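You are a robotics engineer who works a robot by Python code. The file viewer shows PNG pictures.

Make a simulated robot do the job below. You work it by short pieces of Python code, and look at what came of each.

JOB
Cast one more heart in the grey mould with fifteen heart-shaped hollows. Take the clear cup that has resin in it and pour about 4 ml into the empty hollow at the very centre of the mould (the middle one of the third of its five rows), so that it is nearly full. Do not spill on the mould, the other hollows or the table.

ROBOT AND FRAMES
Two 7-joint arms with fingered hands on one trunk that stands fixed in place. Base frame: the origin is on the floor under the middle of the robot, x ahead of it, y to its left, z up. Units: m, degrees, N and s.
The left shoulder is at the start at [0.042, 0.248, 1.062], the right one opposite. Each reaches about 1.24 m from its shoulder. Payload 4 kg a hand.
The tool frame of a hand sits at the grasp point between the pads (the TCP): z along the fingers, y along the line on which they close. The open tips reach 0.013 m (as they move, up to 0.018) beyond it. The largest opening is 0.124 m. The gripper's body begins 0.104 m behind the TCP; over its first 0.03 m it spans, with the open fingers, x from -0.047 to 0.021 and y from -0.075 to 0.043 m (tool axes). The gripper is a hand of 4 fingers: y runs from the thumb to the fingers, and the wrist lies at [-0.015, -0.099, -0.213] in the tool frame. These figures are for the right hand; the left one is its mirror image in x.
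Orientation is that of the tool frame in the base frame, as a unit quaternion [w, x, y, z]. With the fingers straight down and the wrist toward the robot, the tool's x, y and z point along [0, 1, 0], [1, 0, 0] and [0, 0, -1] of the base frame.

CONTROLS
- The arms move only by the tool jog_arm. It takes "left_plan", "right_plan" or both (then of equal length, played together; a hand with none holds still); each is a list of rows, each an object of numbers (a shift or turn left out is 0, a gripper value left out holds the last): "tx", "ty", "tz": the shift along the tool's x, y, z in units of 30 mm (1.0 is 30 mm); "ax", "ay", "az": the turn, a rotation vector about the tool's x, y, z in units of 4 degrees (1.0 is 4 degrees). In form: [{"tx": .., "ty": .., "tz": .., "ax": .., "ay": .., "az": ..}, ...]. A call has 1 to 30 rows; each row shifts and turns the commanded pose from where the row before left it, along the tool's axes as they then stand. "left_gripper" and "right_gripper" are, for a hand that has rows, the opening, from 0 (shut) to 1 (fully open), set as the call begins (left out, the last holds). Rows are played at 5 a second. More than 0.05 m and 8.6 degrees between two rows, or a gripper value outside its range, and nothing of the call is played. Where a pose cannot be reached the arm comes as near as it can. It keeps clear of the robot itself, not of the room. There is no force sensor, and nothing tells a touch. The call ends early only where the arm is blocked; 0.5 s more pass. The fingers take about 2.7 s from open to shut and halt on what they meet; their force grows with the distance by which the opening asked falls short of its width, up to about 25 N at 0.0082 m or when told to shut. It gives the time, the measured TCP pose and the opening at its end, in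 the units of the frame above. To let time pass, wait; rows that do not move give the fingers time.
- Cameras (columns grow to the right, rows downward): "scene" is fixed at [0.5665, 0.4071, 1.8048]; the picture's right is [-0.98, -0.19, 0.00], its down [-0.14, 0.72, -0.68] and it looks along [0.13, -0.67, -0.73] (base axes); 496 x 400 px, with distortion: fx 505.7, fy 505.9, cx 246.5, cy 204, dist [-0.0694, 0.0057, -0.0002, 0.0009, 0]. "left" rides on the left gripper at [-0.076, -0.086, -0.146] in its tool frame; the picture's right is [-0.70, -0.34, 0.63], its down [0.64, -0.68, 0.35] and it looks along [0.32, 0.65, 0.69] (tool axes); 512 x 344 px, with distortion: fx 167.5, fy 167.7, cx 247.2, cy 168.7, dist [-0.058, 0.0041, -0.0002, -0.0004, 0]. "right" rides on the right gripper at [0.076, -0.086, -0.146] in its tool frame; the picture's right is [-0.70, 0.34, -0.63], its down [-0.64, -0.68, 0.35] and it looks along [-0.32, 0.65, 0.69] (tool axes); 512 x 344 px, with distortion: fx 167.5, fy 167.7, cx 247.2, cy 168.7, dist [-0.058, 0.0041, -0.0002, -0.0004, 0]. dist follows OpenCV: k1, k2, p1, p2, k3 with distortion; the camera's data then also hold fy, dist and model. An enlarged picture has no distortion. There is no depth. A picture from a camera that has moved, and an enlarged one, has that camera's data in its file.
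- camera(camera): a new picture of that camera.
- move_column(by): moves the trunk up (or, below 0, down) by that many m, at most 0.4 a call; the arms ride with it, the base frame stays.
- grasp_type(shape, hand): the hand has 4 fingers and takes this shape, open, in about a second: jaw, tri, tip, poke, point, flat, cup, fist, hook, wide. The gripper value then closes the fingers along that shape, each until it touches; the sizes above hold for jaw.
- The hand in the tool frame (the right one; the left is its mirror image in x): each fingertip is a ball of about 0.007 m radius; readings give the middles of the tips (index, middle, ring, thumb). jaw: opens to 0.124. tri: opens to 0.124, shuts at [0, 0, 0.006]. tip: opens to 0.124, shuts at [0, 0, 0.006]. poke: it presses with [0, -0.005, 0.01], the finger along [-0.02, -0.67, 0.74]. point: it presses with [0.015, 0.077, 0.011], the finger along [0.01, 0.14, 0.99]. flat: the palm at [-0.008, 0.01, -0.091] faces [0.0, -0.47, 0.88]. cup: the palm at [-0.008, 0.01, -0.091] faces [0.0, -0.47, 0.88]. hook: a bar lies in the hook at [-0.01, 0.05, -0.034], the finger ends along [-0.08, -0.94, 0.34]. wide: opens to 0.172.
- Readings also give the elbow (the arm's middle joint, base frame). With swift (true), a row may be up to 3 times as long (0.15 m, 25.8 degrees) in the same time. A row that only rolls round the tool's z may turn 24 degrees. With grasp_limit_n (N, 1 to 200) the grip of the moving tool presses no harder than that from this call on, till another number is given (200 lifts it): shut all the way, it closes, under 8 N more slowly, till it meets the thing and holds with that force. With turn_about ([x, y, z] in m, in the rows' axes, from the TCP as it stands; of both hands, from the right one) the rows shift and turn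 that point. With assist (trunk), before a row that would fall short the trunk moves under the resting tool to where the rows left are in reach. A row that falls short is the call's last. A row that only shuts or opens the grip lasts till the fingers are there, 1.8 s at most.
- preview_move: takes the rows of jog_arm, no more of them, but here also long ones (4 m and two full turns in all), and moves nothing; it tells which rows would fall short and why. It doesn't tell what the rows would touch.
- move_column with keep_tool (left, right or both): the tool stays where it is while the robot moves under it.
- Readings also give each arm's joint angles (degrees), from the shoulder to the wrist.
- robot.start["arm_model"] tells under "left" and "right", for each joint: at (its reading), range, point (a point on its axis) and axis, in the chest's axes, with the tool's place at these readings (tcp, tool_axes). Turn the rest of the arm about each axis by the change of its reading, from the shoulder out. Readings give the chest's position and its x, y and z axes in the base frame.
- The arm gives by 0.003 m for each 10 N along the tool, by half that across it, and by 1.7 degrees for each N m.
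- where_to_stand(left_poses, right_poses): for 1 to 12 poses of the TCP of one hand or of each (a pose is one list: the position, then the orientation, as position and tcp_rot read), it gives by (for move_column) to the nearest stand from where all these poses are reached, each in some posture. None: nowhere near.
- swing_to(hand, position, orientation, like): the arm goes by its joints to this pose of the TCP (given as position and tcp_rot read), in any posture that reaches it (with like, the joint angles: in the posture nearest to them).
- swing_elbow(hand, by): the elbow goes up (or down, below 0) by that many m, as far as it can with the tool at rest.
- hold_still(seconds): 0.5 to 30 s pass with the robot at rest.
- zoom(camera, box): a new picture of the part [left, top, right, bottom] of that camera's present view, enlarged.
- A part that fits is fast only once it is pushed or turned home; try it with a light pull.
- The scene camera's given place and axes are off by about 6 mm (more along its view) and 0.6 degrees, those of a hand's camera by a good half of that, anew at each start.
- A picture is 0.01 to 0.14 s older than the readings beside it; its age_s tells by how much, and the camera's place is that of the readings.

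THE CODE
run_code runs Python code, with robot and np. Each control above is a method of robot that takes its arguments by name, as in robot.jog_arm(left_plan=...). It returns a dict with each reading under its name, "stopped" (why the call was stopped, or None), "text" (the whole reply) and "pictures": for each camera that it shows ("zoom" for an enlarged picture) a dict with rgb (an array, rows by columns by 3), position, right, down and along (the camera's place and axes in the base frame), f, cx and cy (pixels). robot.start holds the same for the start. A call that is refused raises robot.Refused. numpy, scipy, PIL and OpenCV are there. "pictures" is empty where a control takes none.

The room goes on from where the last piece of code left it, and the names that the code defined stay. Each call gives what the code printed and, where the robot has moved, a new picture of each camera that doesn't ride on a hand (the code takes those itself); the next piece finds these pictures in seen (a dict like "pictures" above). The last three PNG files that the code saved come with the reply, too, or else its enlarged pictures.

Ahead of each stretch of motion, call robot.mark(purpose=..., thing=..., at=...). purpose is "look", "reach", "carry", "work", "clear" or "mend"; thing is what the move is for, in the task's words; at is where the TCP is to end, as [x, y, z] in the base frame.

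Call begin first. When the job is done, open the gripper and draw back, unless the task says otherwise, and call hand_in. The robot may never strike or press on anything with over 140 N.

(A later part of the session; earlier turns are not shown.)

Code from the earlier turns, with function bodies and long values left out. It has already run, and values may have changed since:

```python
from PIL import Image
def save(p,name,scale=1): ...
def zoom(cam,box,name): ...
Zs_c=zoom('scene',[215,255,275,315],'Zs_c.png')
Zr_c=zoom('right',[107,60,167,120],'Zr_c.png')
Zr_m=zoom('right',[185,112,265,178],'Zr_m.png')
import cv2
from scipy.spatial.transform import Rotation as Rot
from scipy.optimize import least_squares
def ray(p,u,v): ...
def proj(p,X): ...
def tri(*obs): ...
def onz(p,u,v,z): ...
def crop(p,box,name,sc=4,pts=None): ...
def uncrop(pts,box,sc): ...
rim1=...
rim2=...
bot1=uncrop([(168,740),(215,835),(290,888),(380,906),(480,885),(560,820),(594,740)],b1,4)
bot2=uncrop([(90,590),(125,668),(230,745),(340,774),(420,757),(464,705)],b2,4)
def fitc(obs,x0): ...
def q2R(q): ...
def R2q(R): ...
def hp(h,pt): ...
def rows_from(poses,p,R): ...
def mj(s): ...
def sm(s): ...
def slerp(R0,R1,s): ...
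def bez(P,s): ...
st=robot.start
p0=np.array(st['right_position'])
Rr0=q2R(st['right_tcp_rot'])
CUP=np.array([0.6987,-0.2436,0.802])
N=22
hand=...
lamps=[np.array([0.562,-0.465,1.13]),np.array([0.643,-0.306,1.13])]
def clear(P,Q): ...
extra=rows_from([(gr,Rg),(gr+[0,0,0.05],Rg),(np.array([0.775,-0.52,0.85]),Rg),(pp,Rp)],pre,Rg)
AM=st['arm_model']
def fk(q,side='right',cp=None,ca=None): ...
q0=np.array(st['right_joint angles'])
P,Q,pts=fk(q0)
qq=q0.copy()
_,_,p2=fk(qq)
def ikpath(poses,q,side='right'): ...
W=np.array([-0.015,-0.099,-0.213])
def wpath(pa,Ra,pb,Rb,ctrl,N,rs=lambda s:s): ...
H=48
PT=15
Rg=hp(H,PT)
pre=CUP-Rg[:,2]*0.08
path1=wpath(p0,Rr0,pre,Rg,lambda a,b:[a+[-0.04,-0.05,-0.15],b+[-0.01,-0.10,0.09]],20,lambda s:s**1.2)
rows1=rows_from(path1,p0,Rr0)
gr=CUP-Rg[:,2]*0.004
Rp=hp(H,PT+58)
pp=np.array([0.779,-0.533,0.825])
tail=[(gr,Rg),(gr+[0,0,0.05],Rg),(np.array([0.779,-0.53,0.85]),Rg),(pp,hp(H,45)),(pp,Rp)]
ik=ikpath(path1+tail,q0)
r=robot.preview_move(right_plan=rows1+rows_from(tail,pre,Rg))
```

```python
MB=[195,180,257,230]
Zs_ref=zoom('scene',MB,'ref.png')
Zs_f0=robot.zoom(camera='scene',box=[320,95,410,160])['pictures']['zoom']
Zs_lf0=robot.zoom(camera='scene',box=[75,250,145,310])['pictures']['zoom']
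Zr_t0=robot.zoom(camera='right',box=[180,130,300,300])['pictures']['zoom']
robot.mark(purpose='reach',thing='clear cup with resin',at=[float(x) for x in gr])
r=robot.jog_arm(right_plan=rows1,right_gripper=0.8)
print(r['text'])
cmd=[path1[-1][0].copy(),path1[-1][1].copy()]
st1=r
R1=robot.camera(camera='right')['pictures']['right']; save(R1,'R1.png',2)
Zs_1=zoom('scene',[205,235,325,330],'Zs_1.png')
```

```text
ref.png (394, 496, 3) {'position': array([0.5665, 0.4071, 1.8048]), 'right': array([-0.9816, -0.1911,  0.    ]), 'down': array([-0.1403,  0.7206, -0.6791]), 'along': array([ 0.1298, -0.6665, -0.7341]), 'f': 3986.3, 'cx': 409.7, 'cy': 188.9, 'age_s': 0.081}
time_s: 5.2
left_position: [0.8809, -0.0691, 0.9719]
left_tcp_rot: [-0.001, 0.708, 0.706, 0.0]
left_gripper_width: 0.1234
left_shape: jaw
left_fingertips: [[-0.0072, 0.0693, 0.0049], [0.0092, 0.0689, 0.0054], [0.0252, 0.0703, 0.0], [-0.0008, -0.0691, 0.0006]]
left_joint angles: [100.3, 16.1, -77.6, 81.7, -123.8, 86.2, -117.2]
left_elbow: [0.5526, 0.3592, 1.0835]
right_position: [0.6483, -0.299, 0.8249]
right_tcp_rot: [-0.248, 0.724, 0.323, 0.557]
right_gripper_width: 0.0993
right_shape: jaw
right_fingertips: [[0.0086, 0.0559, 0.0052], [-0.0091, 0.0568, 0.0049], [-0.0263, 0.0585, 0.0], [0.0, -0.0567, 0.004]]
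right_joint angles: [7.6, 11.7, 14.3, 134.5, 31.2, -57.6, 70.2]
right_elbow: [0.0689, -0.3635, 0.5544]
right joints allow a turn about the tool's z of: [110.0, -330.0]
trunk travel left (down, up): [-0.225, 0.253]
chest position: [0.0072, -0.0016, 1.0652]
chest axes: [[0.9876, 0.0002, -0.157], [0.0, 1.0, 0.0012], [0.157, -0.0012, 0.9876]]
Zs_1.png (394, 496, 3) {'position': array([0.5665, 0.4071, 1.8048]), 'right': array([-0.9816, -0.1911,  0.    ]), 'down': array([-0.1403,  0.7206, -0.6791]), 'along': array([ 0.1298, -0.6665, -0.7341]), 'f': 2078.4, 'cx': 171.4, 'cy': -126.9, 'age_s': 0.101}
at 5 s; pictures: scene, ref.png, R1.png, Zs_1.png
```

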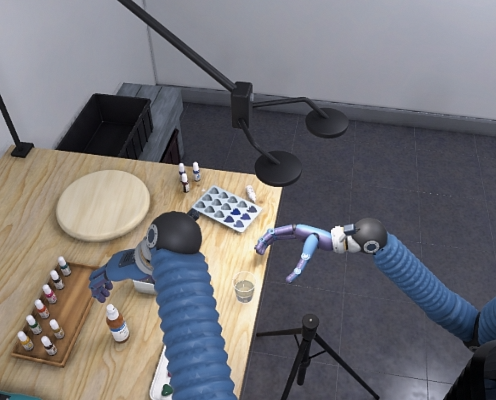

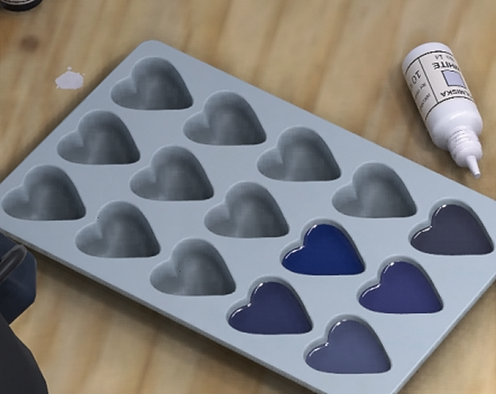

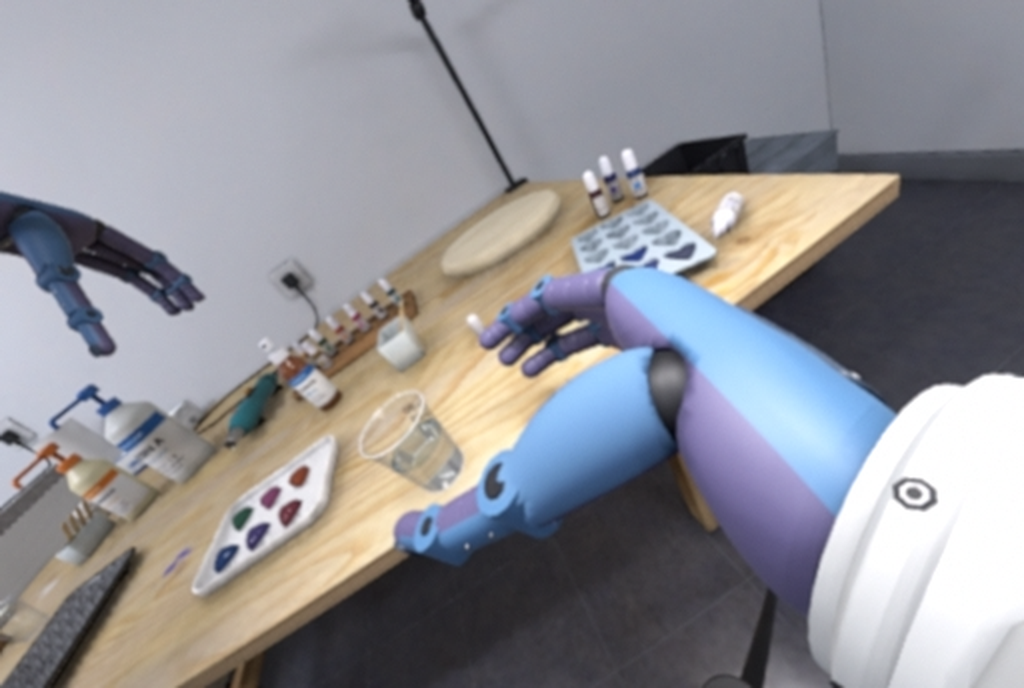

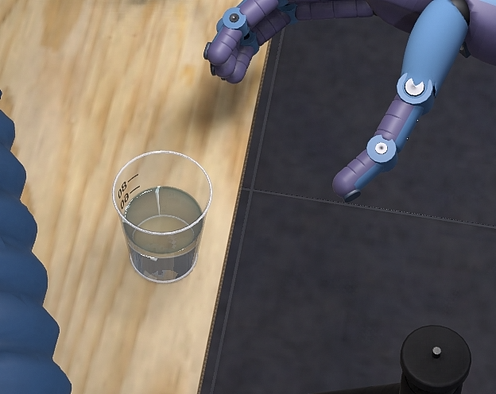

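```python
def pose(r,side='right'): return np.array(r[side+'_position']),q2R(r[side+'_tcp_rot'])
def circ(c,r,n=60,R=np.eye(3)):
    a=np.linspace(0,2*np.pi,n,endpoint=False); return np.array(c)+(np.stack([np.cos(a),np.sin(a),0*a],1)*r)@R.T
def tips(r,side='right'):
    P,Q=pose(r,side); return P+np.array(r[side+'_fingertips'])@Q.T
Zr_c1=zoom('right',[170,160,280,285],'tmp.png')
Zr_m1=zoom('right',[275,70,385,145],'Zr_m1.png')
model=np.r_[circ([0.6989,-0.2435,0.8224],0.0274),circ([0.6986,-0.2436,0.7603],0.0198)]
crop(Zr_c1,(80,0,440,346),'a.png',3,[(proj(Zr_c1,model),(255,0,0)),(proj(Zr_c1,tips(st1)),(0,255,0))])
crop(Zs_1,(90,0,420,300),'b.png',3,[(proj(Zs_1,model),(255,0,0)),(proj(Zs_1,tips(st1)),(0,255,0))])
print(proj(Zs_1,tips(st1)),proj(Zr_c1,tips(st1)))
print(np.degrees(Rot.from_matrix(pose(st1)[1].T@cmd[1]).as_rotvec()))
```

```text
tmp.png (346, 512, 3) {'position': array([ 0.5018, -0.3297,  0.9368]), 'right': array([-0.2755, -0.8151, -0.5095]), 'down': array([-0.3943,  0.5792, -0.7134]), 'along': array([ 0.8767,  0.0043, -0.481 ]), 'f': 445.2, 'cx': 317.7, 'cy': 23.3, 'age_s': 0.039}
Zr_m1.png (346, 512, 3) {'position': array([ 0.5018, -0.3297,  0.9368]), 'right': array([-0.2755, -0.8151, -0.5095]), 'down': array([-0.3943,  0.5792, -0.7134]), 'along': array([ 0.8767,  0.0043, -0.481 ]), 'f': 711.4, 'cx': -115.7, 'cy': 446.5, 'age_s': 0.039}
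[[197.2324  61.4932]
 [202.4758  74.147 ]
 [212.4818  80.5168]
 [323.7773 194.5706]] [[320.4086  19.2799]
 [345.6213  40.5492]
 [375.7045  56.413 ]
 [227.2161 262.8416]]
[-0.0423 -0.1265  0.0539]
at 5 s; pictures: Zr_m1.png, a.png, b.png
```

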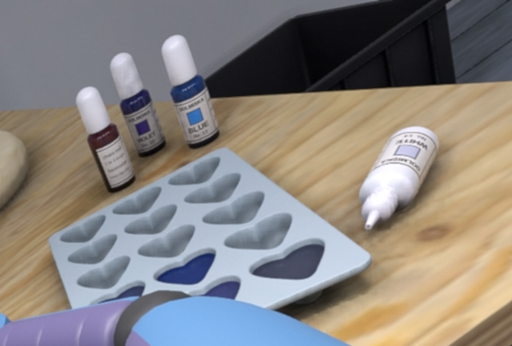

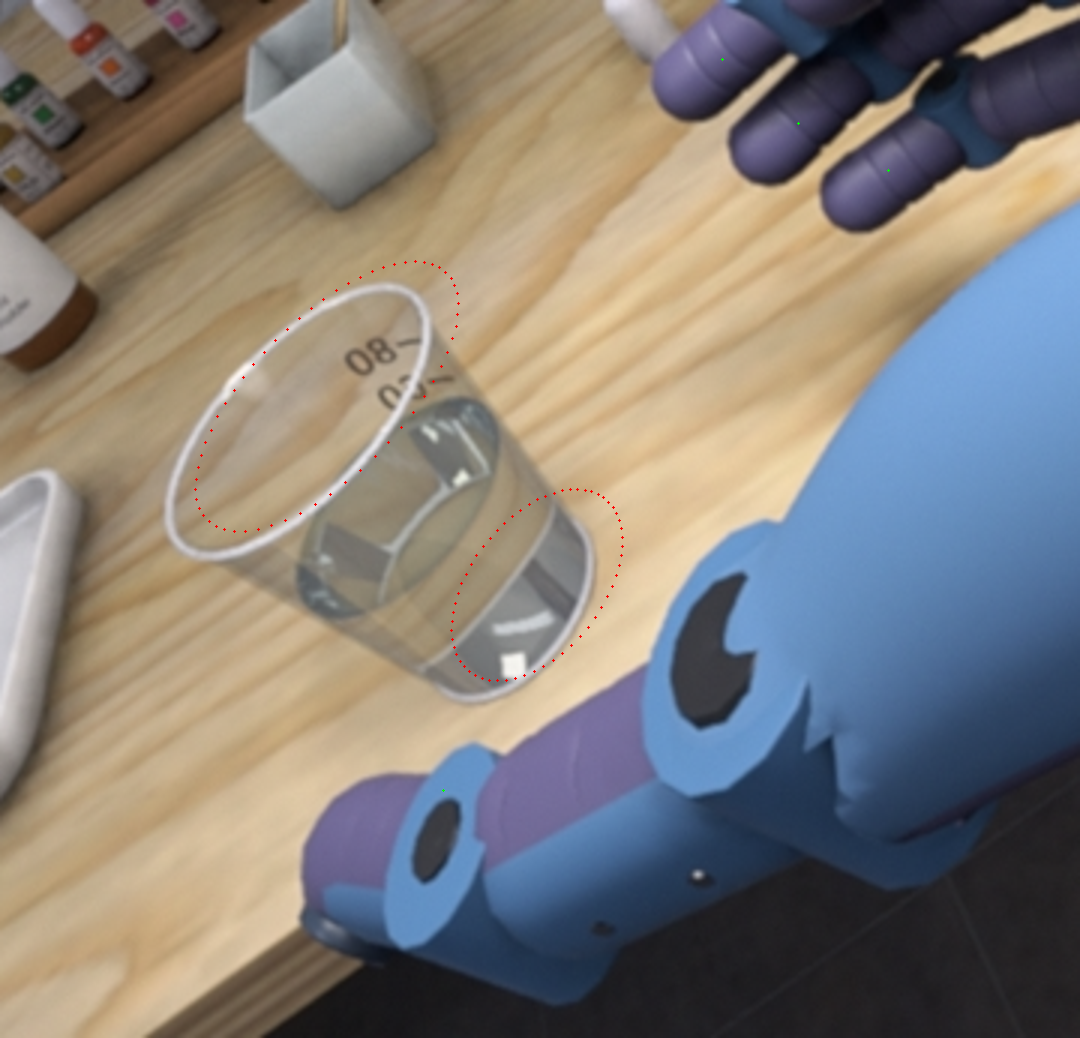

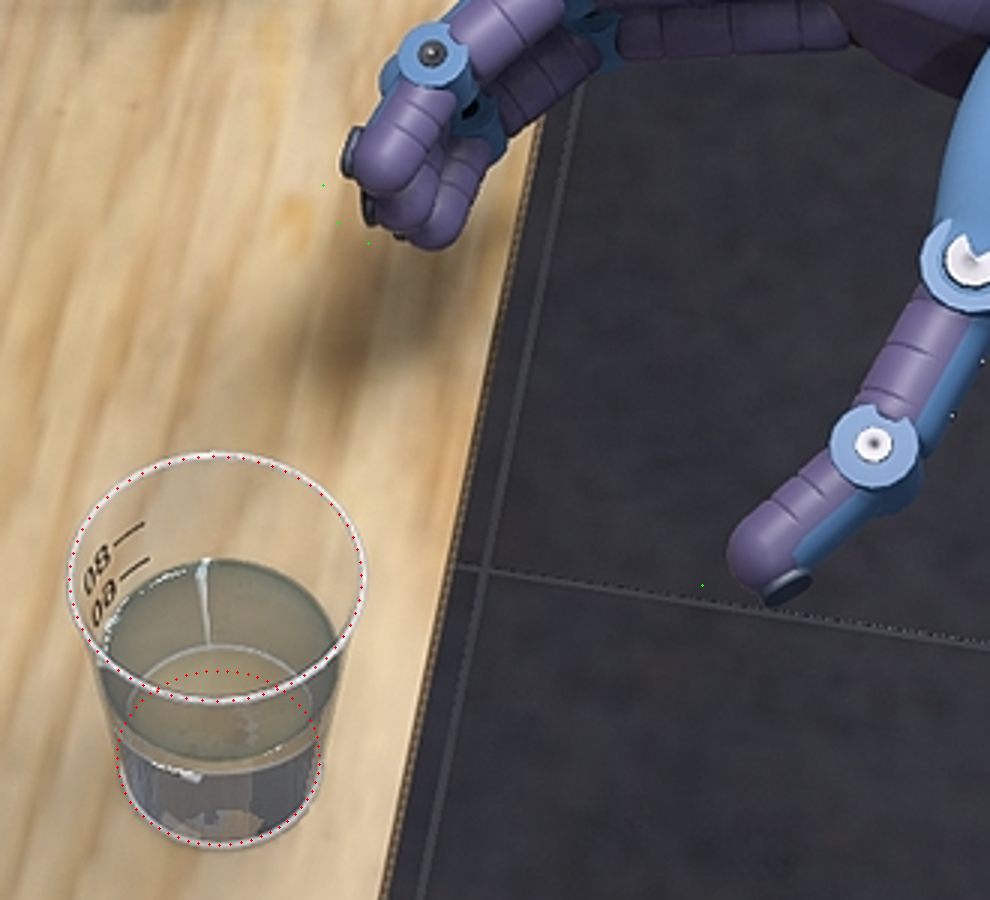

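```python
crop(Zs_ref,(0,20,496,394),'a.png',2)
crop(Zr_m,(100,50,380,280),'b.png',4)
crop(Zr_m1,(40,135,385,320),'c.png',3)
```

```text
at 5 s; pictures: a.png, b.png, c.png
```

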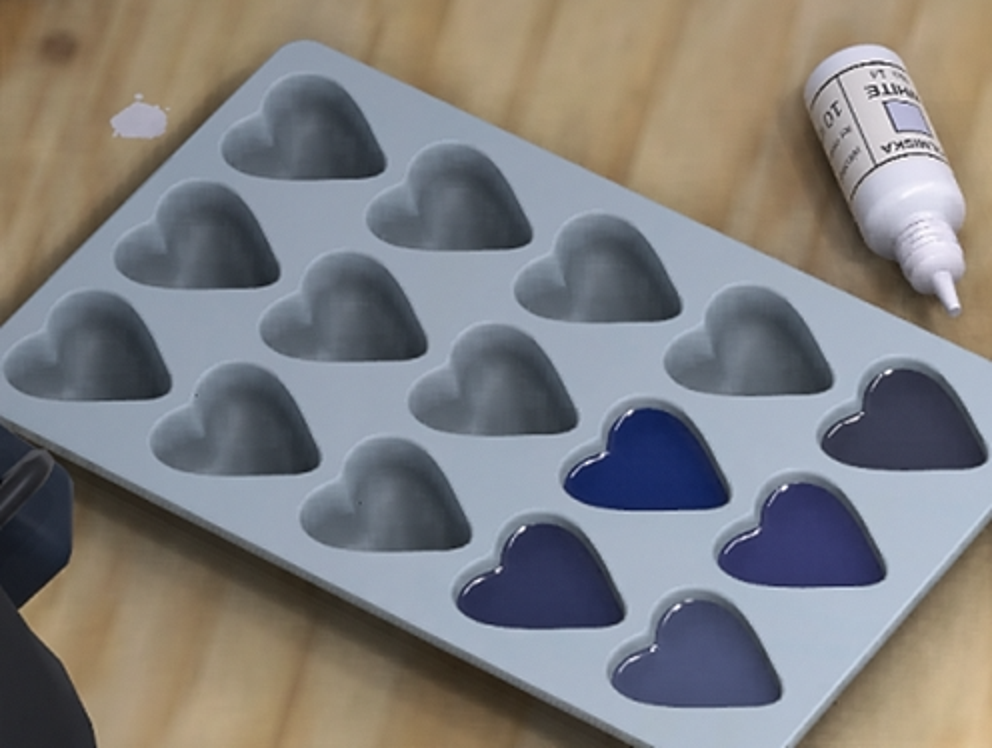

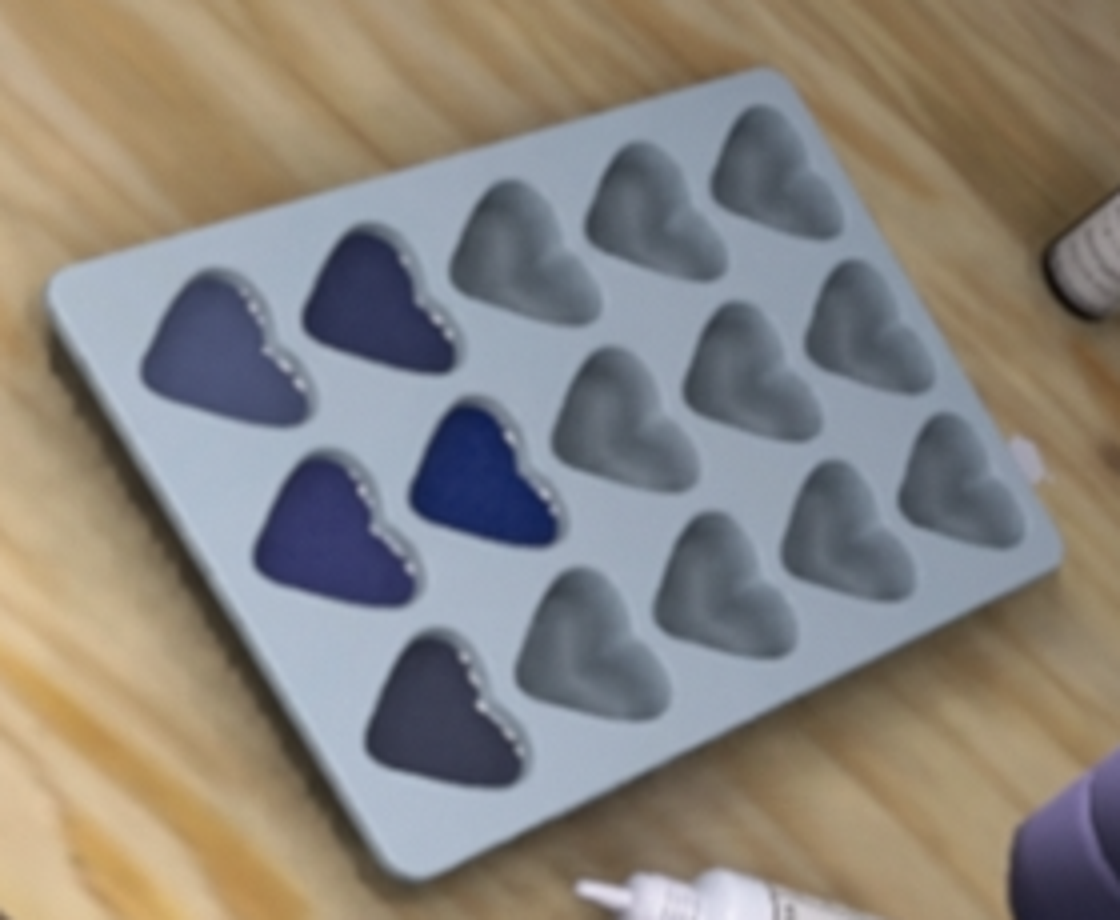

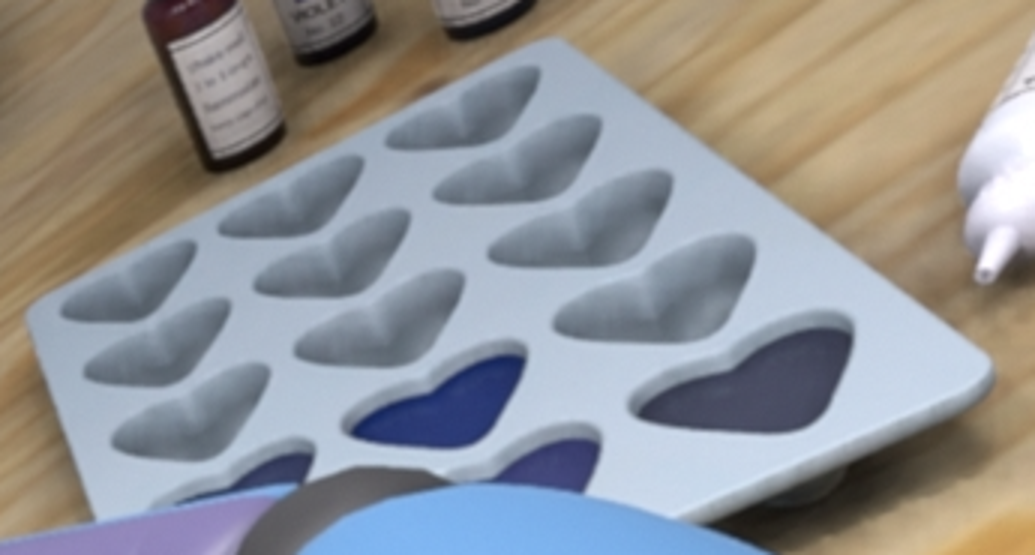

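```python
from scipy import ndimage as ndi
def ortho(p,c,z,half=(0.1,0.07),res=0.0002,ang=-23):
    a=np.radians(ang); e1=np.array([np.cos(a),np.sin(a),0]); e2=np.array([-np.sin(a),np.cos(a),0])
    us=np.arange(-half[0],half[0],res); vs=np.arange(half[1],-half[1],-res)
    U,V=np.meshgrid(us,vs); X=np.array([c[0],c[1],z])+U[...,None]*e1+V[...,None]*e2
    uv=proj(p,X.reshape(-1,3)).reshape(U.shape+(2,)).astype(np.float32)
    return cv2.remap(np.asarray(p['rgb']).astype(np.uint8),uv[...,0],uv[...,1],cv2.INTER_CUBIC),U,V
o1,U,V=ortho(Zs_ref,[0.80,-0.506],0.774)
Image.fromarray(o1).save('a.png')
g=cv2.GaussianBlur(o1.astype(np.float32),(0,0),1).mean(2)
bg=cv2.GaussianBlur(ndi.grey_closing(g,size=(150,150)),(0,0),10)
m=(g<bg-14)
lab,n=ndi.label(ndi.binary_opening(m,iterations=3))
vis=o1.copy();blobs=[]
for i in range(1,n+1):
    mk=ndi.binary_fill_holes(lab==i); A=mk.sum()*0.04
    if 350<A<750:
        c=cv2.findContours(mk.astype(np.uint8),cv2.RETR_EXTERNAL,cv2.CHAIN_APPROX_NONE)[0][0]
        cv2.drawContours(vis,[c],-1,(255,0,0),1); blobs.append((U[mk].mean(),V[mk].mean(),A,c[:,0]))
        print(np.round([U[mk].mean()*1000,V[mk].mean()*1000,A],1))
Image.fromarray(vis).save('b.png')
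```

```text
[ 65.6  33.4 578.2]
[ 33.8  33.  591.4]
[  1.8  32.6 590.1]
[ 34.1   1.  595.2]
[  2.1   0.5 595.9]
[ 34.4 -31.1 587.9]
[  2.4 -31.6 588.1]
[-29.6 -32.1 590.8]
[-61.4 -32.7 591.2]
at 5 s; pictures: a.png, b.png
```

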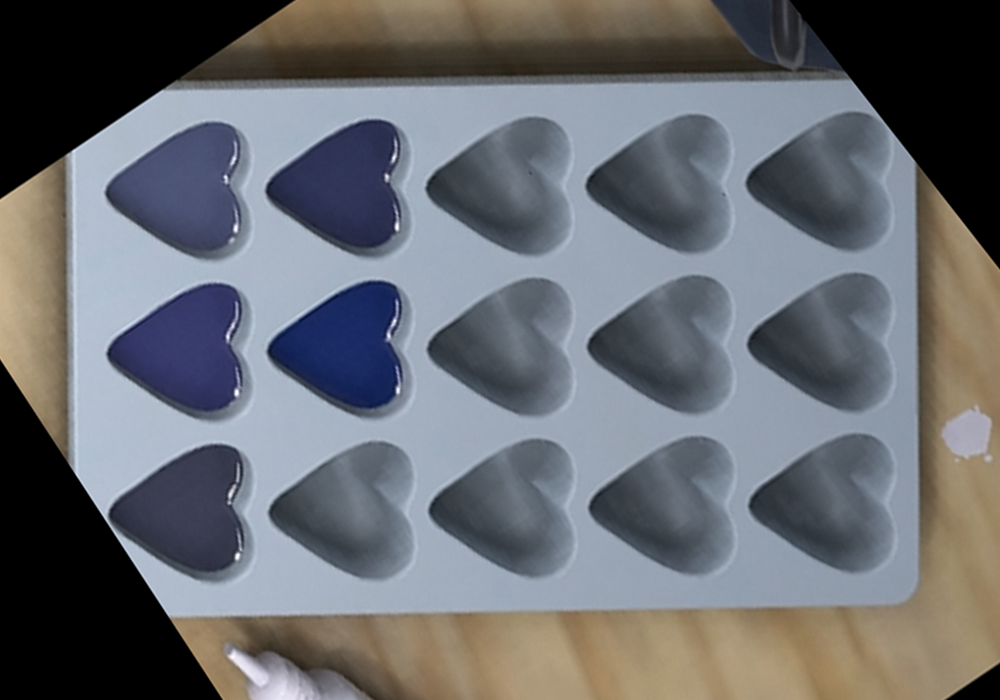

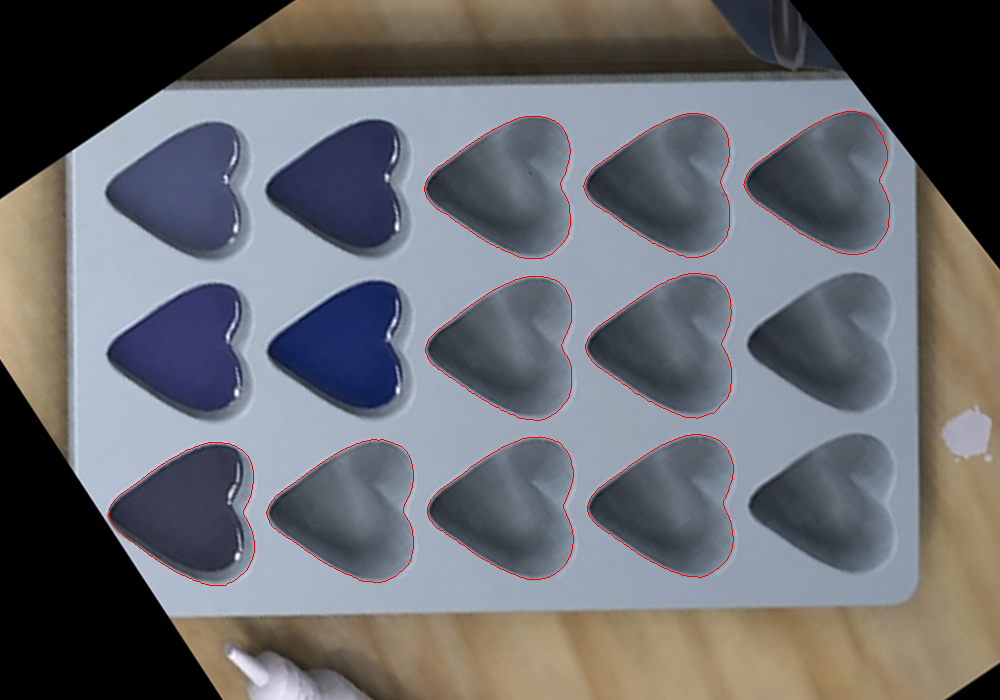

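```python
# heart outline (polar, symmetric)
th=np.linspace(-np.pi,np.pi,48,endpoint=False)+np.pi/48; rr=[]
a0=np.radians(0.85)
for cu,cv_,A,c in blobs[1:8]:
    x=U[c[:,1],c[:,0]]-cu; y=V[c[:,1],c[:,0]]-cv_
    t=np.arctan2(y,x)-a0; o=np.argsort(t); rr.append(np.interp(th,t[o],np.hypot(x,y)[o],period=2*np.pi))
rr=np.mean(rr,0); rr=(rr+rr[::-1])/2
rr=rr-0.00025*(1-np.cos(th))/2+0.0002*(1+np.cos(th))/2
heart=np.stack([rr*np.cos(th),rr*np.sin(th)],1)
def mould_pts(mp,cells=None,dz=0,shape=None):
    cx,cy,z,ang,sc=mp; a=np.radians(ang); R=np.array([[np.cos(a),-np.sin(a)],[np.sin(a),np.cos(a)]]); out=[]
    for i,j in cells:
        q=((heart if shape is None else shape)+np.array([i,j])*0.032)*sc@R.T+[cx,cy]; out.append(np.c_[q,np.full(len(q),z+dz)])
    return np.concatenate(out)
def corr(p,d):
    # d: shift (right,down,along) m, rotvec deg in the camera's axes
    C=np.stack([p['right'],p['down'],p['along']],1); u,_,vt=np.linalg.svd(C); C=u@vt
    C2=C@Rot.from_rotvec(np.radians(d[3:6])).as_matrix()
    q=dict(p); q['position']=np.array(p['position'])+C@d[:3]; q['right'],q['down'],q['along']=C2.T; return q
def gray(p,sg=0.8): return cv2.GaussianBlur(np.asarray(p['rgb']).astype(np.float32).mean(2),(0,0),sg)
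def edges(p,pc,mp,cells,rng):
    G=gray(p); out=[]
    for cell in cells:
        uv=proj(pc,mould_pts(mp,[cell])); t=np.roll(uv,-1,0)-np.roll(uv,1,0); n=np.stack([t[:,1],-t[:,0]],1); n/=np.linalg.norm(n,axis=1)[:,None]
        if ((uv-uv.mean(0))*n).sum()<0: n=-n
        for k in range(len(uv)):
            ss=np.arange(-rng,rng+.01,.25); q=uv[k]+ss[:,None]*n[k]
            if q.min()<1 or q[:,0].max()>G.shape[1]-2 or q[:,1].max()>G.shape[0]-2: continue
            v=ndi.map_coordinates(G,[q[:,1],q[:,0]],order=3,prefilter=False); gr_=np.gradient(v)*4; j=gr_.argmax()
            if 0<j<len(ss)-1 and gr_[j]>4: out.append((cell,k,q[j],n[k]))
    return out
empt=[(i,j) for i in (0,1,2) for j in (-1,0,1)]+[(-1,-1)]
# hand-picked points
tip_r=np.array(uncrop([(697,77),(772,142),(862,190),(375,855)],(80,0),3)); tip_s=np.array(uncrop([(385,162),(404,203),(436,222),(763,555)],(90,0),3))
rim3=uncrop([(168,510),(190,440),(245,378),(310,318),(385,287),(427,325),(410,400),(350,475),(280,530),(210,558)],(80,0),3)
bot3=uncrop([(440,686),(480,698),(540,665),(580,610),(593,560),(575,520)],(80,0),3)
# rough heart centres for a start
cen={'s':(Zs_ref,{(0,0):(247,209),(2,-1):(154,84),(2,1):(45,193),(-2,-1):(452,228)}),
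     'r0':(Zr_m,{(0,0):(255,156),(2,-1):(339,171),(2,1):(293,94),(-2,-1):(211,229)}),
     'r1':(Zr_m1,{(0,0):(167,242),(2,-1):(195,171),(2,1):(83,229),(-2,-1):(288,261)})}
views={'s':(Zs_ref,'S'),'r0':(Zr_m,'R0'),'r1':(Zr_m1,'R1')}
circs=[(Zs_c,'S',rim1,0),(Zr_c,'R0',rim2,0),(Zr_c1,'R1',rim3,0),(Zs_c,'S',bot1,1),(Zr_c,'R0',bot2,1),(Zr_c1,'R1',bot3,1)]
tipobs=[(Zr_c1,'Rm',tips(st1),tip_r,np.array([1.5,1.5,1.5,3])),(Zs_1,'S',tips(st1),tip_s,np.array([1.5,2,2,1.5]))]
poseids=['R0','R1']
def unpack(x):
    D={'S':x[0:6],'Rm':x[6:12]}
    for i,k in enumerate(poseids): D[k]=x[6:12]+x[23+6*i:29+6*i]
    return D,x[12:17],x[17:23]
def baRes(x,E):
    D,mp,cp=unpack(x); r=[x[0:6]/[.006,.006,.009,.6,.6,.6],x[6:12]/[.0035,.0035,.0035,.35,.35,.35]]
    for i in range(len(poseids)): r.append(x[23+6*i:29+6*i]/[.0005,.0005,.0005,.1,.1,.1])
    for p,k,X,uv,sg in tipobs: r.append(((proj(corr(p,D[k]),X)-uv)/sg[:,None]).ravel())
    for p,k,pts,w in circs:
        pc=corr(p,D[k]); z,rad=(cp[2],cp[3]) if w==0 else (cp[4],cp[5])
        r.append([(np.hypot(*(onz(pc,u,v,z)[:2]-cp[:2]))-rad)/0.0005 for u,v in pts])
    for name,(p,k) in views.items():
        pc=corr(p,D[k])
        if E is None:
            for cell,uv in cen[name][1].items(): r.append((proj(pc,mould_pts(mp,[cell],shape=np.zeros((1,2))))[0]-uv)/1.5)
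        else:
            cells=sorted(set(e[0] for e in E[name])); UV={c:proj(pc,mould_pts(mp,[c])) for c in cells}
            e=np.array([(UV[c][i]-q)@n for c,i,q,n in E[name]]); r.append(np.tanh(e/2)*2/2.5)
    return np.concatenate(r)
x=np.r_[np.zeros(12),0.802,-0.506,0.774,-22.2,1,0.6987,-0.2436,0.8224,0.0274,0.76,0.02,np.zeros(12)]
o=least_squares(baRes,x,args=(None,),x_scale='jac'); x=o.x
for rng in (4,2.5):
    D,mp,cp=unpack(x); E={n:edges(p,corr(p,D[k]),mp,empt,rng) for n,(p,k) in views.items()}
    o=least_squares(baRes,x,args=(E,),x_scale='jac'); x=o.x
D,mp,cp=unpack(x); print(D,mp,cp,o.cost,len(o.fun)); print(o.fun[:40].round(1))
sd=np.sqrt(np.diag(np.linalg.inv(o.jac.T@o.jac))); print(sd[12:23])
model=np.r_[circ([cp[0],cp[1],cp[2]],cp[3]),circ([cp[0],cp[1],cp[4]],cp[5])]
pc=corr(Zr_c1,D['R1']); crop(Zr_c1,(80,0,440,346),'a.png',3,[(proj(pc,model),(255,0,0)),(proj(pc,tips(st1)),(0,255,0))])
pc=corr(Zr_m1,D['R1']); crop(Zr_m1,(40,135,385,320),'c.png',3,[(proj(pc,mould_pts(mp,empt)),(255,0,0))])
```

```text
{'S': array([-0.0039,  0.0089, -0.007 ,  0.2353, -0.3665,  0.3418]), 'Rm': array([ 0.0051, -0.0021,  0.006 ,  0.2983, -0.1505, -0.1305]), 'R0': array([ 0.0048, -0.002 ,  0.0058,  0.3469, -0.2294, -0.2195]), 'R1': array([ 0.0052, -0.0026,  0.0062,  0.3246, -0.1283, -0.0427])} [  0.8162  -0.5066   0.7668 -22.5006   1.0111] [ 0.7108 -0.2402  0.815   0.0279  0.7517  0.0198] 77.56098658478439 1530
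[-0.7  1.5 -0.8  0.4 -0.6  0.6  1.5 -0.6  1.7  0.9 -0.4 -0.4 -0.6  0.2
 -0.4  0.5 -0.8 -0.9  0.2 -0.9  0.4  0.3  0.2  0.9 -0.7  0.4  0.1  0.5
  0.8  0.7  1.  -0.8  0.1  0.1 -0.5 -0.4 -0.9 -0.3  0.8  0.1]
[0.0009 0.0008 0.001  0.16   0.0029 0.0006 0.0006 0.0008 0.0001 0.0009
 0.0002]
at 5 s; pictures: a.png, c.png
```

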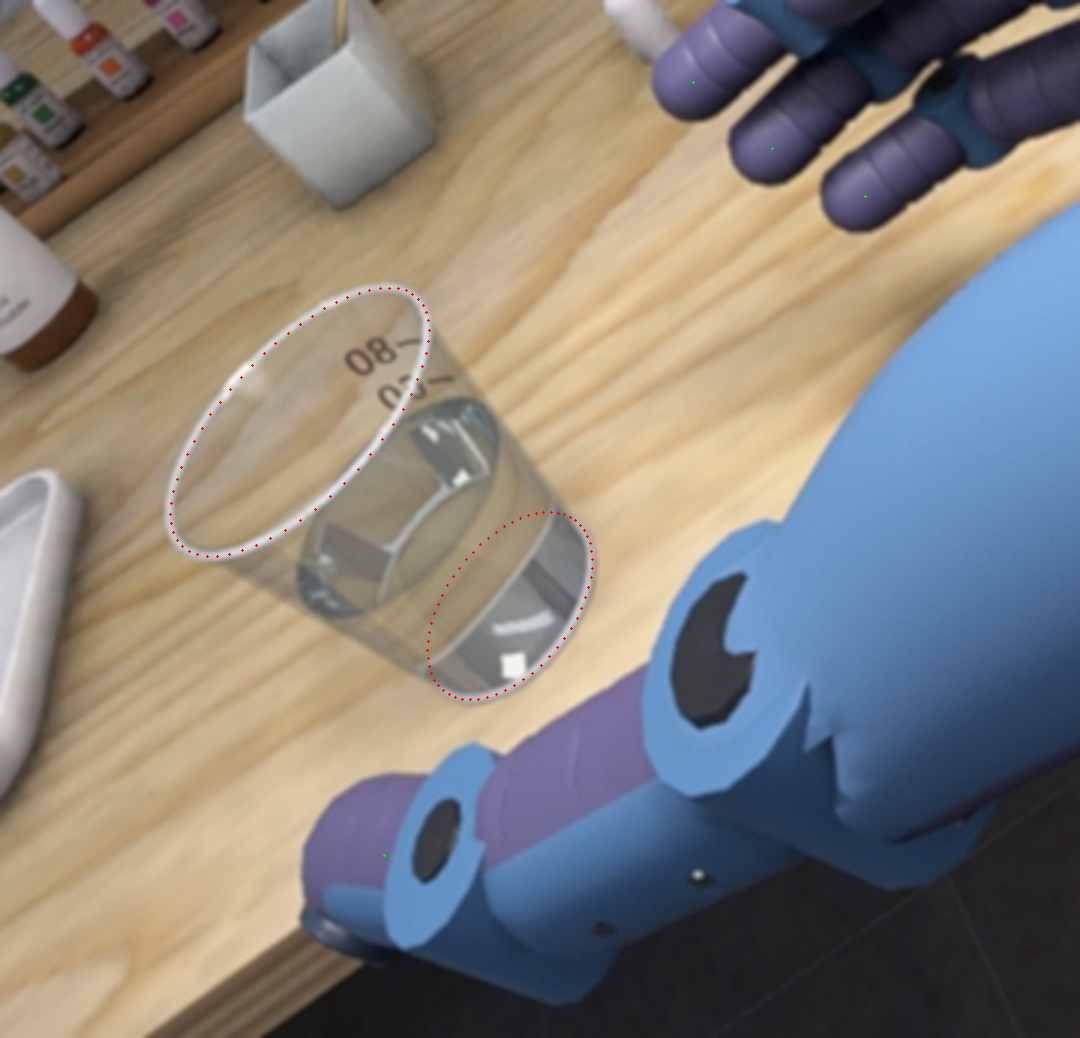

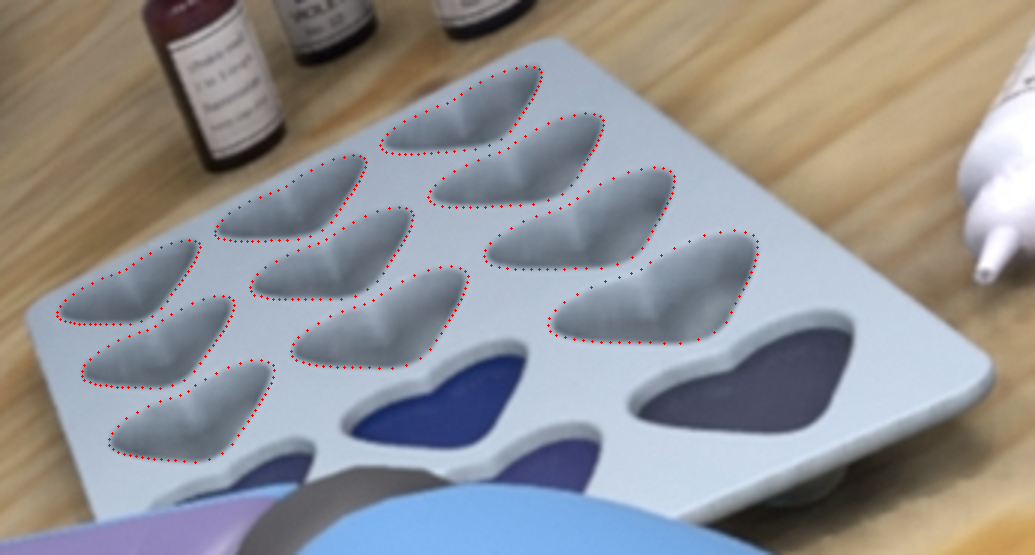

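```python
CUP=np.array([cp[0],cp[1],0.7945]); gr=CUP-Rg[:,2]*0.004
P,Q=pose(st1)
N=7
path=[(bez([P,P+Rg[:,2]*0.03+[0,0,-0.004],gr-Rg[:,2]*0.03,gr],sm((k+1)/N)),slerp(Q,Rg,sm((k+1)/N))) for k in range(N)]
robot.mark(purpose='reach',thing='clear cup with resin',at=[float(v) for v in gr])
st2=robot.jog_arm(right_plan=rows_from(path,P,Q),right_gripper=0.62)
print(st2['stopped'],gr,st2['right_position'],st2['right_tcp_rot'],st2['right_fingertips'])
Zr_c2=zoom('right',[170,130,330,290],'tmp.png')
pc=corr(Zr_c2,D['Rm']); crop(Zr_c2,(80,0,440,346),'a.png',3,[(proj(pc,model),(255,0,0)),(proj(pc,tips(st2)),(0,255,0))])
Zs_2=zoom('scene',[215,250,295,314],'tmp2.png')
pc=corr(Zs_2,D['S']); crop(Zs_2,(0,0,496,394),'b.png',2,[(proj(pc,model),(255,0,0)),(proj(pc,tips(st2)),(0,255,0))])
import os; os.remove('tmp.png'); os.remove('tmp2.png')
```

```text
None [ 0.7083 -0.2431  0.7955] [0.7073, -0.2441, 0.7954] [-0.248, 0.723, 0.324, 0.557] [[0.0076, 0.0411, 0.0052], [-0.0094, 0.0429, 0.0052], [-0.0265, 0.0458, 0.0001], [-0.0006, -0.0418, 0.0068]]
tmp.png (346, 512, 3) {'position': array([ 0.5615, -0.2751,  0.9063]), 'right': array([-0.2766, -0.8147, -0.5096]), 'down': array([-0.3938,  0.5798, -0.7133]), 'along': array([ 0.8766,  0.0034, -0.4813]), 'f': 347.8, 'cx': 249.4, 'cy': 81.6, 'age_s': 0.037}
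tmp2.png (394, 496, 3) {'position': array([0.5665, 0.4071, 1.8048]), 'right': array([-0.9816, -0.1911,  0.    ]), 'down': array([-0.1403,  0.7206, -0.6791]), 'along': array([ 0.1298, -0.6665, -0.7341]), 'f': 3098.1, 'cx': 195.8, 'cy': -282.0, 'age_s': 0.065}
at 7 s; pictures: scene, a.png, b.png
```

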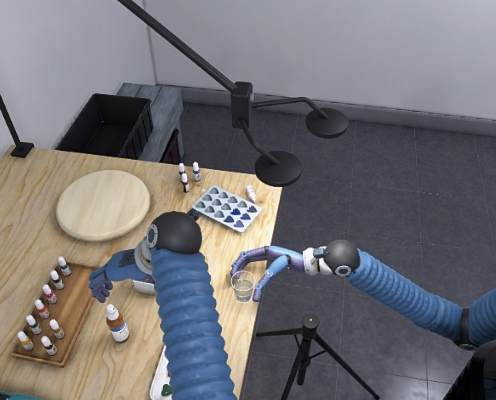

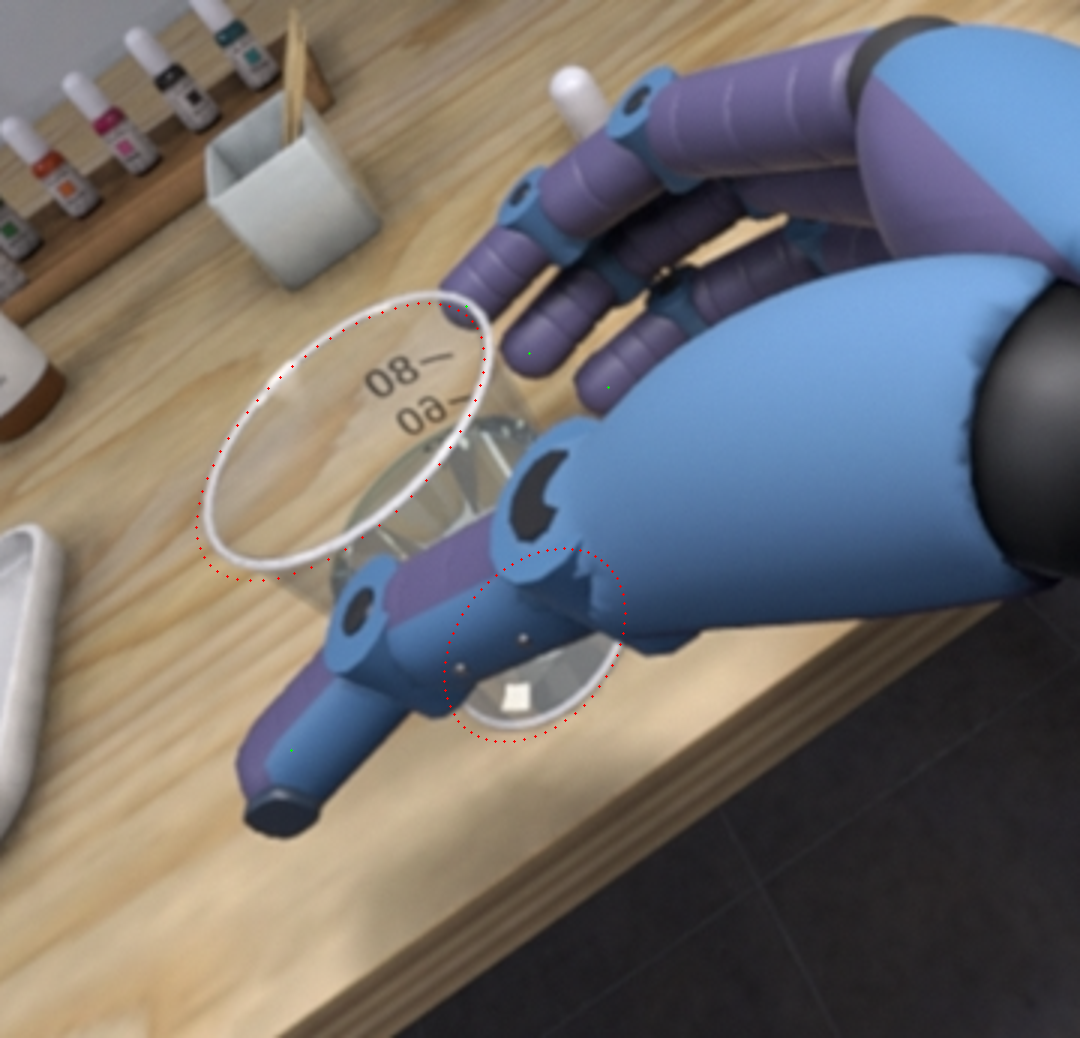

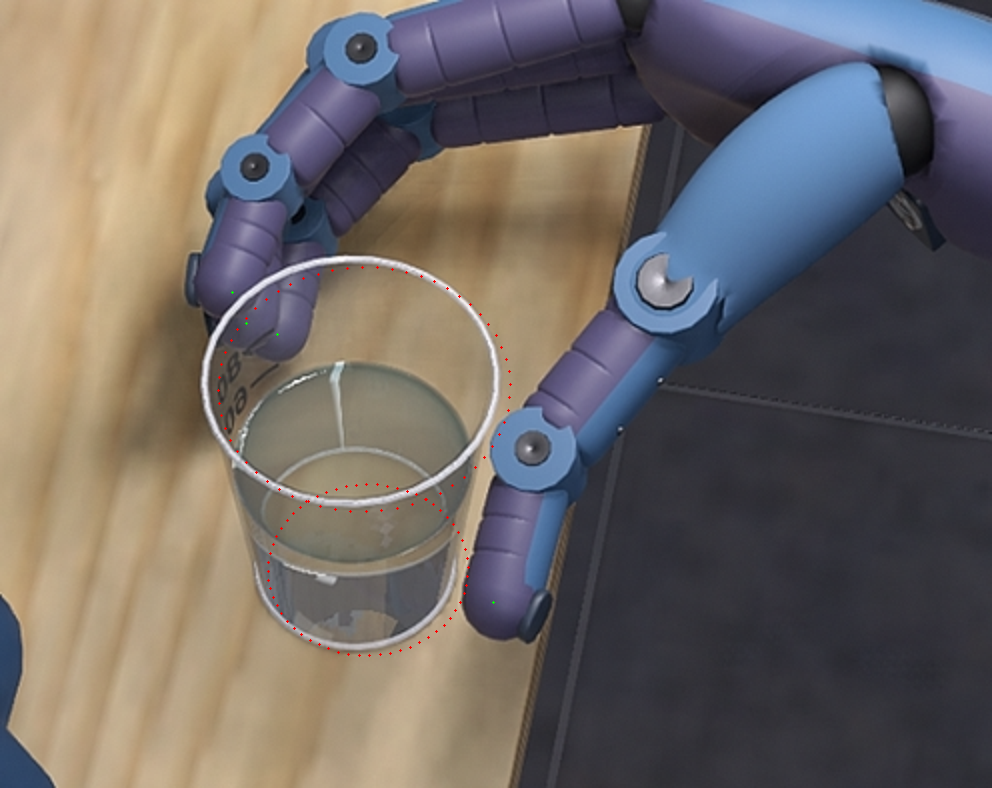

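```python
def ringpts(p,pc,c,r,Rm=np.eye(3),rng=6,n=72,thr=12):
    G=np.asarray(p['rgb']).astype(np.float32); G=cv2.GaussianBlur(G[...,2],(0,0),0.8)
    uv=proj(pc,circ(c,r,n,Rm)); t=np.roll(uv,-1,0)-np.roll(uv,1,0); nn=np.stack([t[:,1],-t[:,0]],1); nn/=np.linalg.norm(nn,axis=1)[:,None]; out=[]
    for k in range(n):
        ss=np.arange(-rng,rng+.01,.25); q=uv[k]+ss[:,None]*nn[k]
        if q.min()<4 or q[:,0].max()>G.shape[1]-5 or q[:,1].max()>G.shape[0]-5: continue
        f=lambda d: ndi.map_coordinates(G,[q[:,1]+d*nn[k][1],q[:,0]+d*nn[k][0]],order=1)
        v=f(0)-np.maximum(f(3.5),f(-3.5)); j=v.argmax()
        if v[j]>thr and 0<j<len(ss)-1: out.append(q[j])
    return np.array(out)
for nm,p in [('Zs_c',Zs_c),('Zs_1',Zs_1),('Zs_2',Zs_2)]:
    pc=corr(p,D['S']); pts=ringpts(p,pc,[cp[0],cp[1],cp[2]],cp[3],rng=9)
    X=np.array([onz(pc,u,v,cp[2])[:2] for u,v in pts])
    o=least_squares(lambda y:np.hypot(*(X-y[:2]).T)-y[2],[cp[0],cp[1],cp[3]],loss='soft_l1',f_scale=.0003); print(nm,len(pts),o.x)
pc=corr(Zr_c2,D['Rm']); pts=ringpts(Zr_c2,pc,[cp[0],cp[1],cp[2]],cp[3],rng=7)
X=np.array([onz(pc,u,v,cp[2])[:2] for u,v in pts])
o=least_squares(lambda y:np.hypot(*(X-y[:2]).T)-y[2],[cp[0],cp[1],cp[3]],loss='soft_l1',f_scale=.0003); print('hand',len(pts),o.x)
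print(st2['text'])
```

```text
Zs_c 72 [ 0.7108 -0.2403  0.0279]
Zs_1 72 [ 0.7109 -0.2405  0.0279]
Zs_2 72 [ 0.7138 -0.2417  0.0279]
hand 72 [ 0.7123 -0.2421  0.0274]
time_s: 7.0
left_position: [0.8809, -0.0691, 0.9719]
left_tcp_rot: [-0.001, 0.708, 0.706, 0.0]
left_gripper_width: 0.1234
left_shape: jaw
left_fingertips: [[-0.0072, 0.0693, 0.0049], [0.0092, 0.0689, 0.0054], [0.0252, 0.0703, 0.0], [-0.0008, -0.0691, 0.0006]]
left_joint angles: [100.4, 16.1, -77.6, 81.8, -123.8, 86.3, -117.1]
left_elbow: [0.5526, 0.3592, 1.0835]
right_position: [0.7073, -0.2441, 0.7954]
right_tcp_rot: [-0.248, 0.723, 0.324, 0.557]
right_gripper_width: 0.0696
right_shape: jaw
right_fingertips: [[0.0076, 0.0411, 0.0052], [-0.0094, 0.0429, 0.0052], [-0.0265, 0.0458, 0.0001], [-0.0006, -0.0418, 0.0068]]
right_joint angles: [11.4, 13.0, 3.8, 127.8, 21.3, -51.6, 77.2]
right_elbow: [0.1002, -0.3679, 0.5588]
right joints allow a turn about the tool's z of: [110.0, -330.0]
trunk travel left (down, up): [-0.225, 0.253]
chest position: [0.0065, -0.0011, 1.0659]
chest axes: [[0.9874, 0.0002, -0.158], [0.0, 1.0, 0.0011], [0.158, -0.0011, 0.9874]]
at 7 s; pictures: none, as the robot has not moved
```

```python
rr_=robot.camera(camera='right'); print({k:rr_[k] for k in rr_ if k.startswith('right') or k=='time_s'})
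P,Q=pose(st2)
ps=corr(Zs_2,D['S']); pr=corr(Zr_c2,D['Rm'])
for nm,a,b in [('thumb IP',(530,448),(358,608)),('thumb MP',(664,281),(542,492)),('index DIP',(254,166),(519,196)),('index PIP',(360,47),(637,98))]:
    X,e=tri((ps,*uncrop([a],(0,0),2)[0]),(pr,*uncrop([b],(80,0),3)[0])); print(nm,Q.T@(X-P),e)
print('rim in tool',Q.T@(np.array([0.7133,-0.2418,0.815])-P), 'axis at grip',Q.T@(np.array([0.7133,-0.2418,0.7945])-P))
Zs_2b=zoom('scene',[222,262,276,306],'a.png')
```

```text
{}
thumb IP [ 0.0111 -0.0281 -0.0167] [0.0004, 0.0004]
thumb MP [ 0.0159 -0.0215 -0.0567] [0.0004, 0.0004]
index DIP [ 0.0163  0.0547 -0.0134] [0.0003, 0.0003]
index PIP [ 0.0186  0.0593 -0.0448] [0.0001, 0.0001]
rim in tool [0.0204 0.003  0.0005] axis at grip [0.0006 0.0029 0.0058]
a.png (394, 496, 3) {'position': array([0.5665, 0.4071, 1.8048]), 'right': array([-0.9816, -0.1911,  0.    ]), 'down': array([-0.1403,  0.7206, -0.6791]), 'along': array([ 0.1298, -0.6665, -0.7341]), 'f': 4509.6, 'cx': 225.8, 'cy': -517.6, 'age_s': 0.065}
at 7 s; pictures: a.png
```

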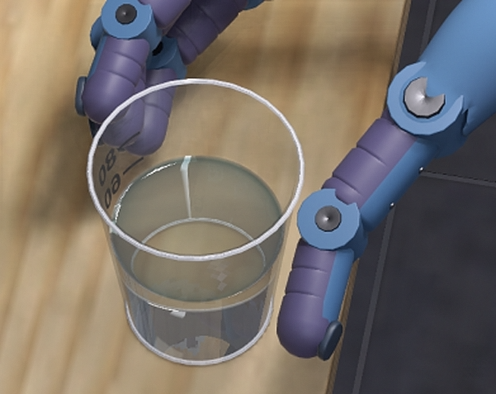

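```python
fw=np.array([np.cos(np.radians(H)),np.sin(np.radians(H)),0]); lf=np.array([-fw[1],fw[0],0]); up=np.array([0,0,1.])
P,Q=pose(st2)
gr2=P+fw*0.013+lf*0.0045+[0,0,-0.002]
path=[(P+(gr2-P)*sm((k+1)/3),Q) for k in range(3)]
robot.mark(purpose='reach',thing='clear cup with resin',at=[float(v) for v in gr2])
st3=robot.jog_arm(right_plan=rows_from(path,P,Q))
st4=robot.jog_arm(right_plan=[{}],right_gripper=0.0,grasp_limit_n=7)
def show(r): print(r['stopped'],r['time_s'],r['right_position'],r['right_tcp_rot'],r['right_gripper_width'],r['right_fingertips'],r['right_joint angles'],r['right_elbow'])
show(st3);show(st4)
Zr_c4=zoom('right',[170,130,330,290],'a.png')
Zs_4=zoom('scene',[215,258,276,306],'b.png')
```

```text
None 8.0 [0.7134, -0.2314, 0.7947] [-0.248, 0.723, 0.324, 0.557] 0.0764 [[0.0075, 0.0447, 0.0049], [-0.0089, 0.0458, 0.005], [-0.0265, 0.0458, 0.0001], [-0.0002, -0.046, 0.0051]] [12.1, 11.7, 2.7, 127.3, 19.7, -51.8, 77.1] [0.1073, -0.352, 0.5553]
None 9.5 [0.7133, -0.2316, 0.7948] [-0.247, 0.724, 0.324, 0.557] 0.0591 [[0.0082, 0.0366, 0.0053], [-0.0098, 0.0358, 0.0042], [-0.0259, 0.0352, 0.0002], [-0.0001, -0.0358, 0.0069]] [12.1, 11.7, 2.7, 127.3, 19.7, -51.8, 77.1] [0.1073, -0.352, 0.5553]
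a.png (346, 512, 3) {'position': array([ 0.5671, -0.2631,  0.905 ]), 'right': array([-0.277 , -0.8154, -0.5083]), 'down': array([-0.3922,  0.5788, -0.7149]), 'along': array([ 0.8772,  0.0014, -0.4802]), 'f': 347.8, 'cx': 249.4, 'cy': 81.6, 'age_s': 0.017}
b.png (394, 496, 3) {'position': array([0.5665, 0.4071, 1.8048]), 'right': array([-0.9816, -0.1911,  0.    ]), 'down': array([-0.1403,  0.7206, -0.6791]), 'along': array([ 0.1298, -0.6665, -0.7341]), 'f': 4098.8, 'cx': 256.6, 'cy': -436.6, 'age_s': 0.045}
at 10 s; pictures: scene, a.png, b.png
```

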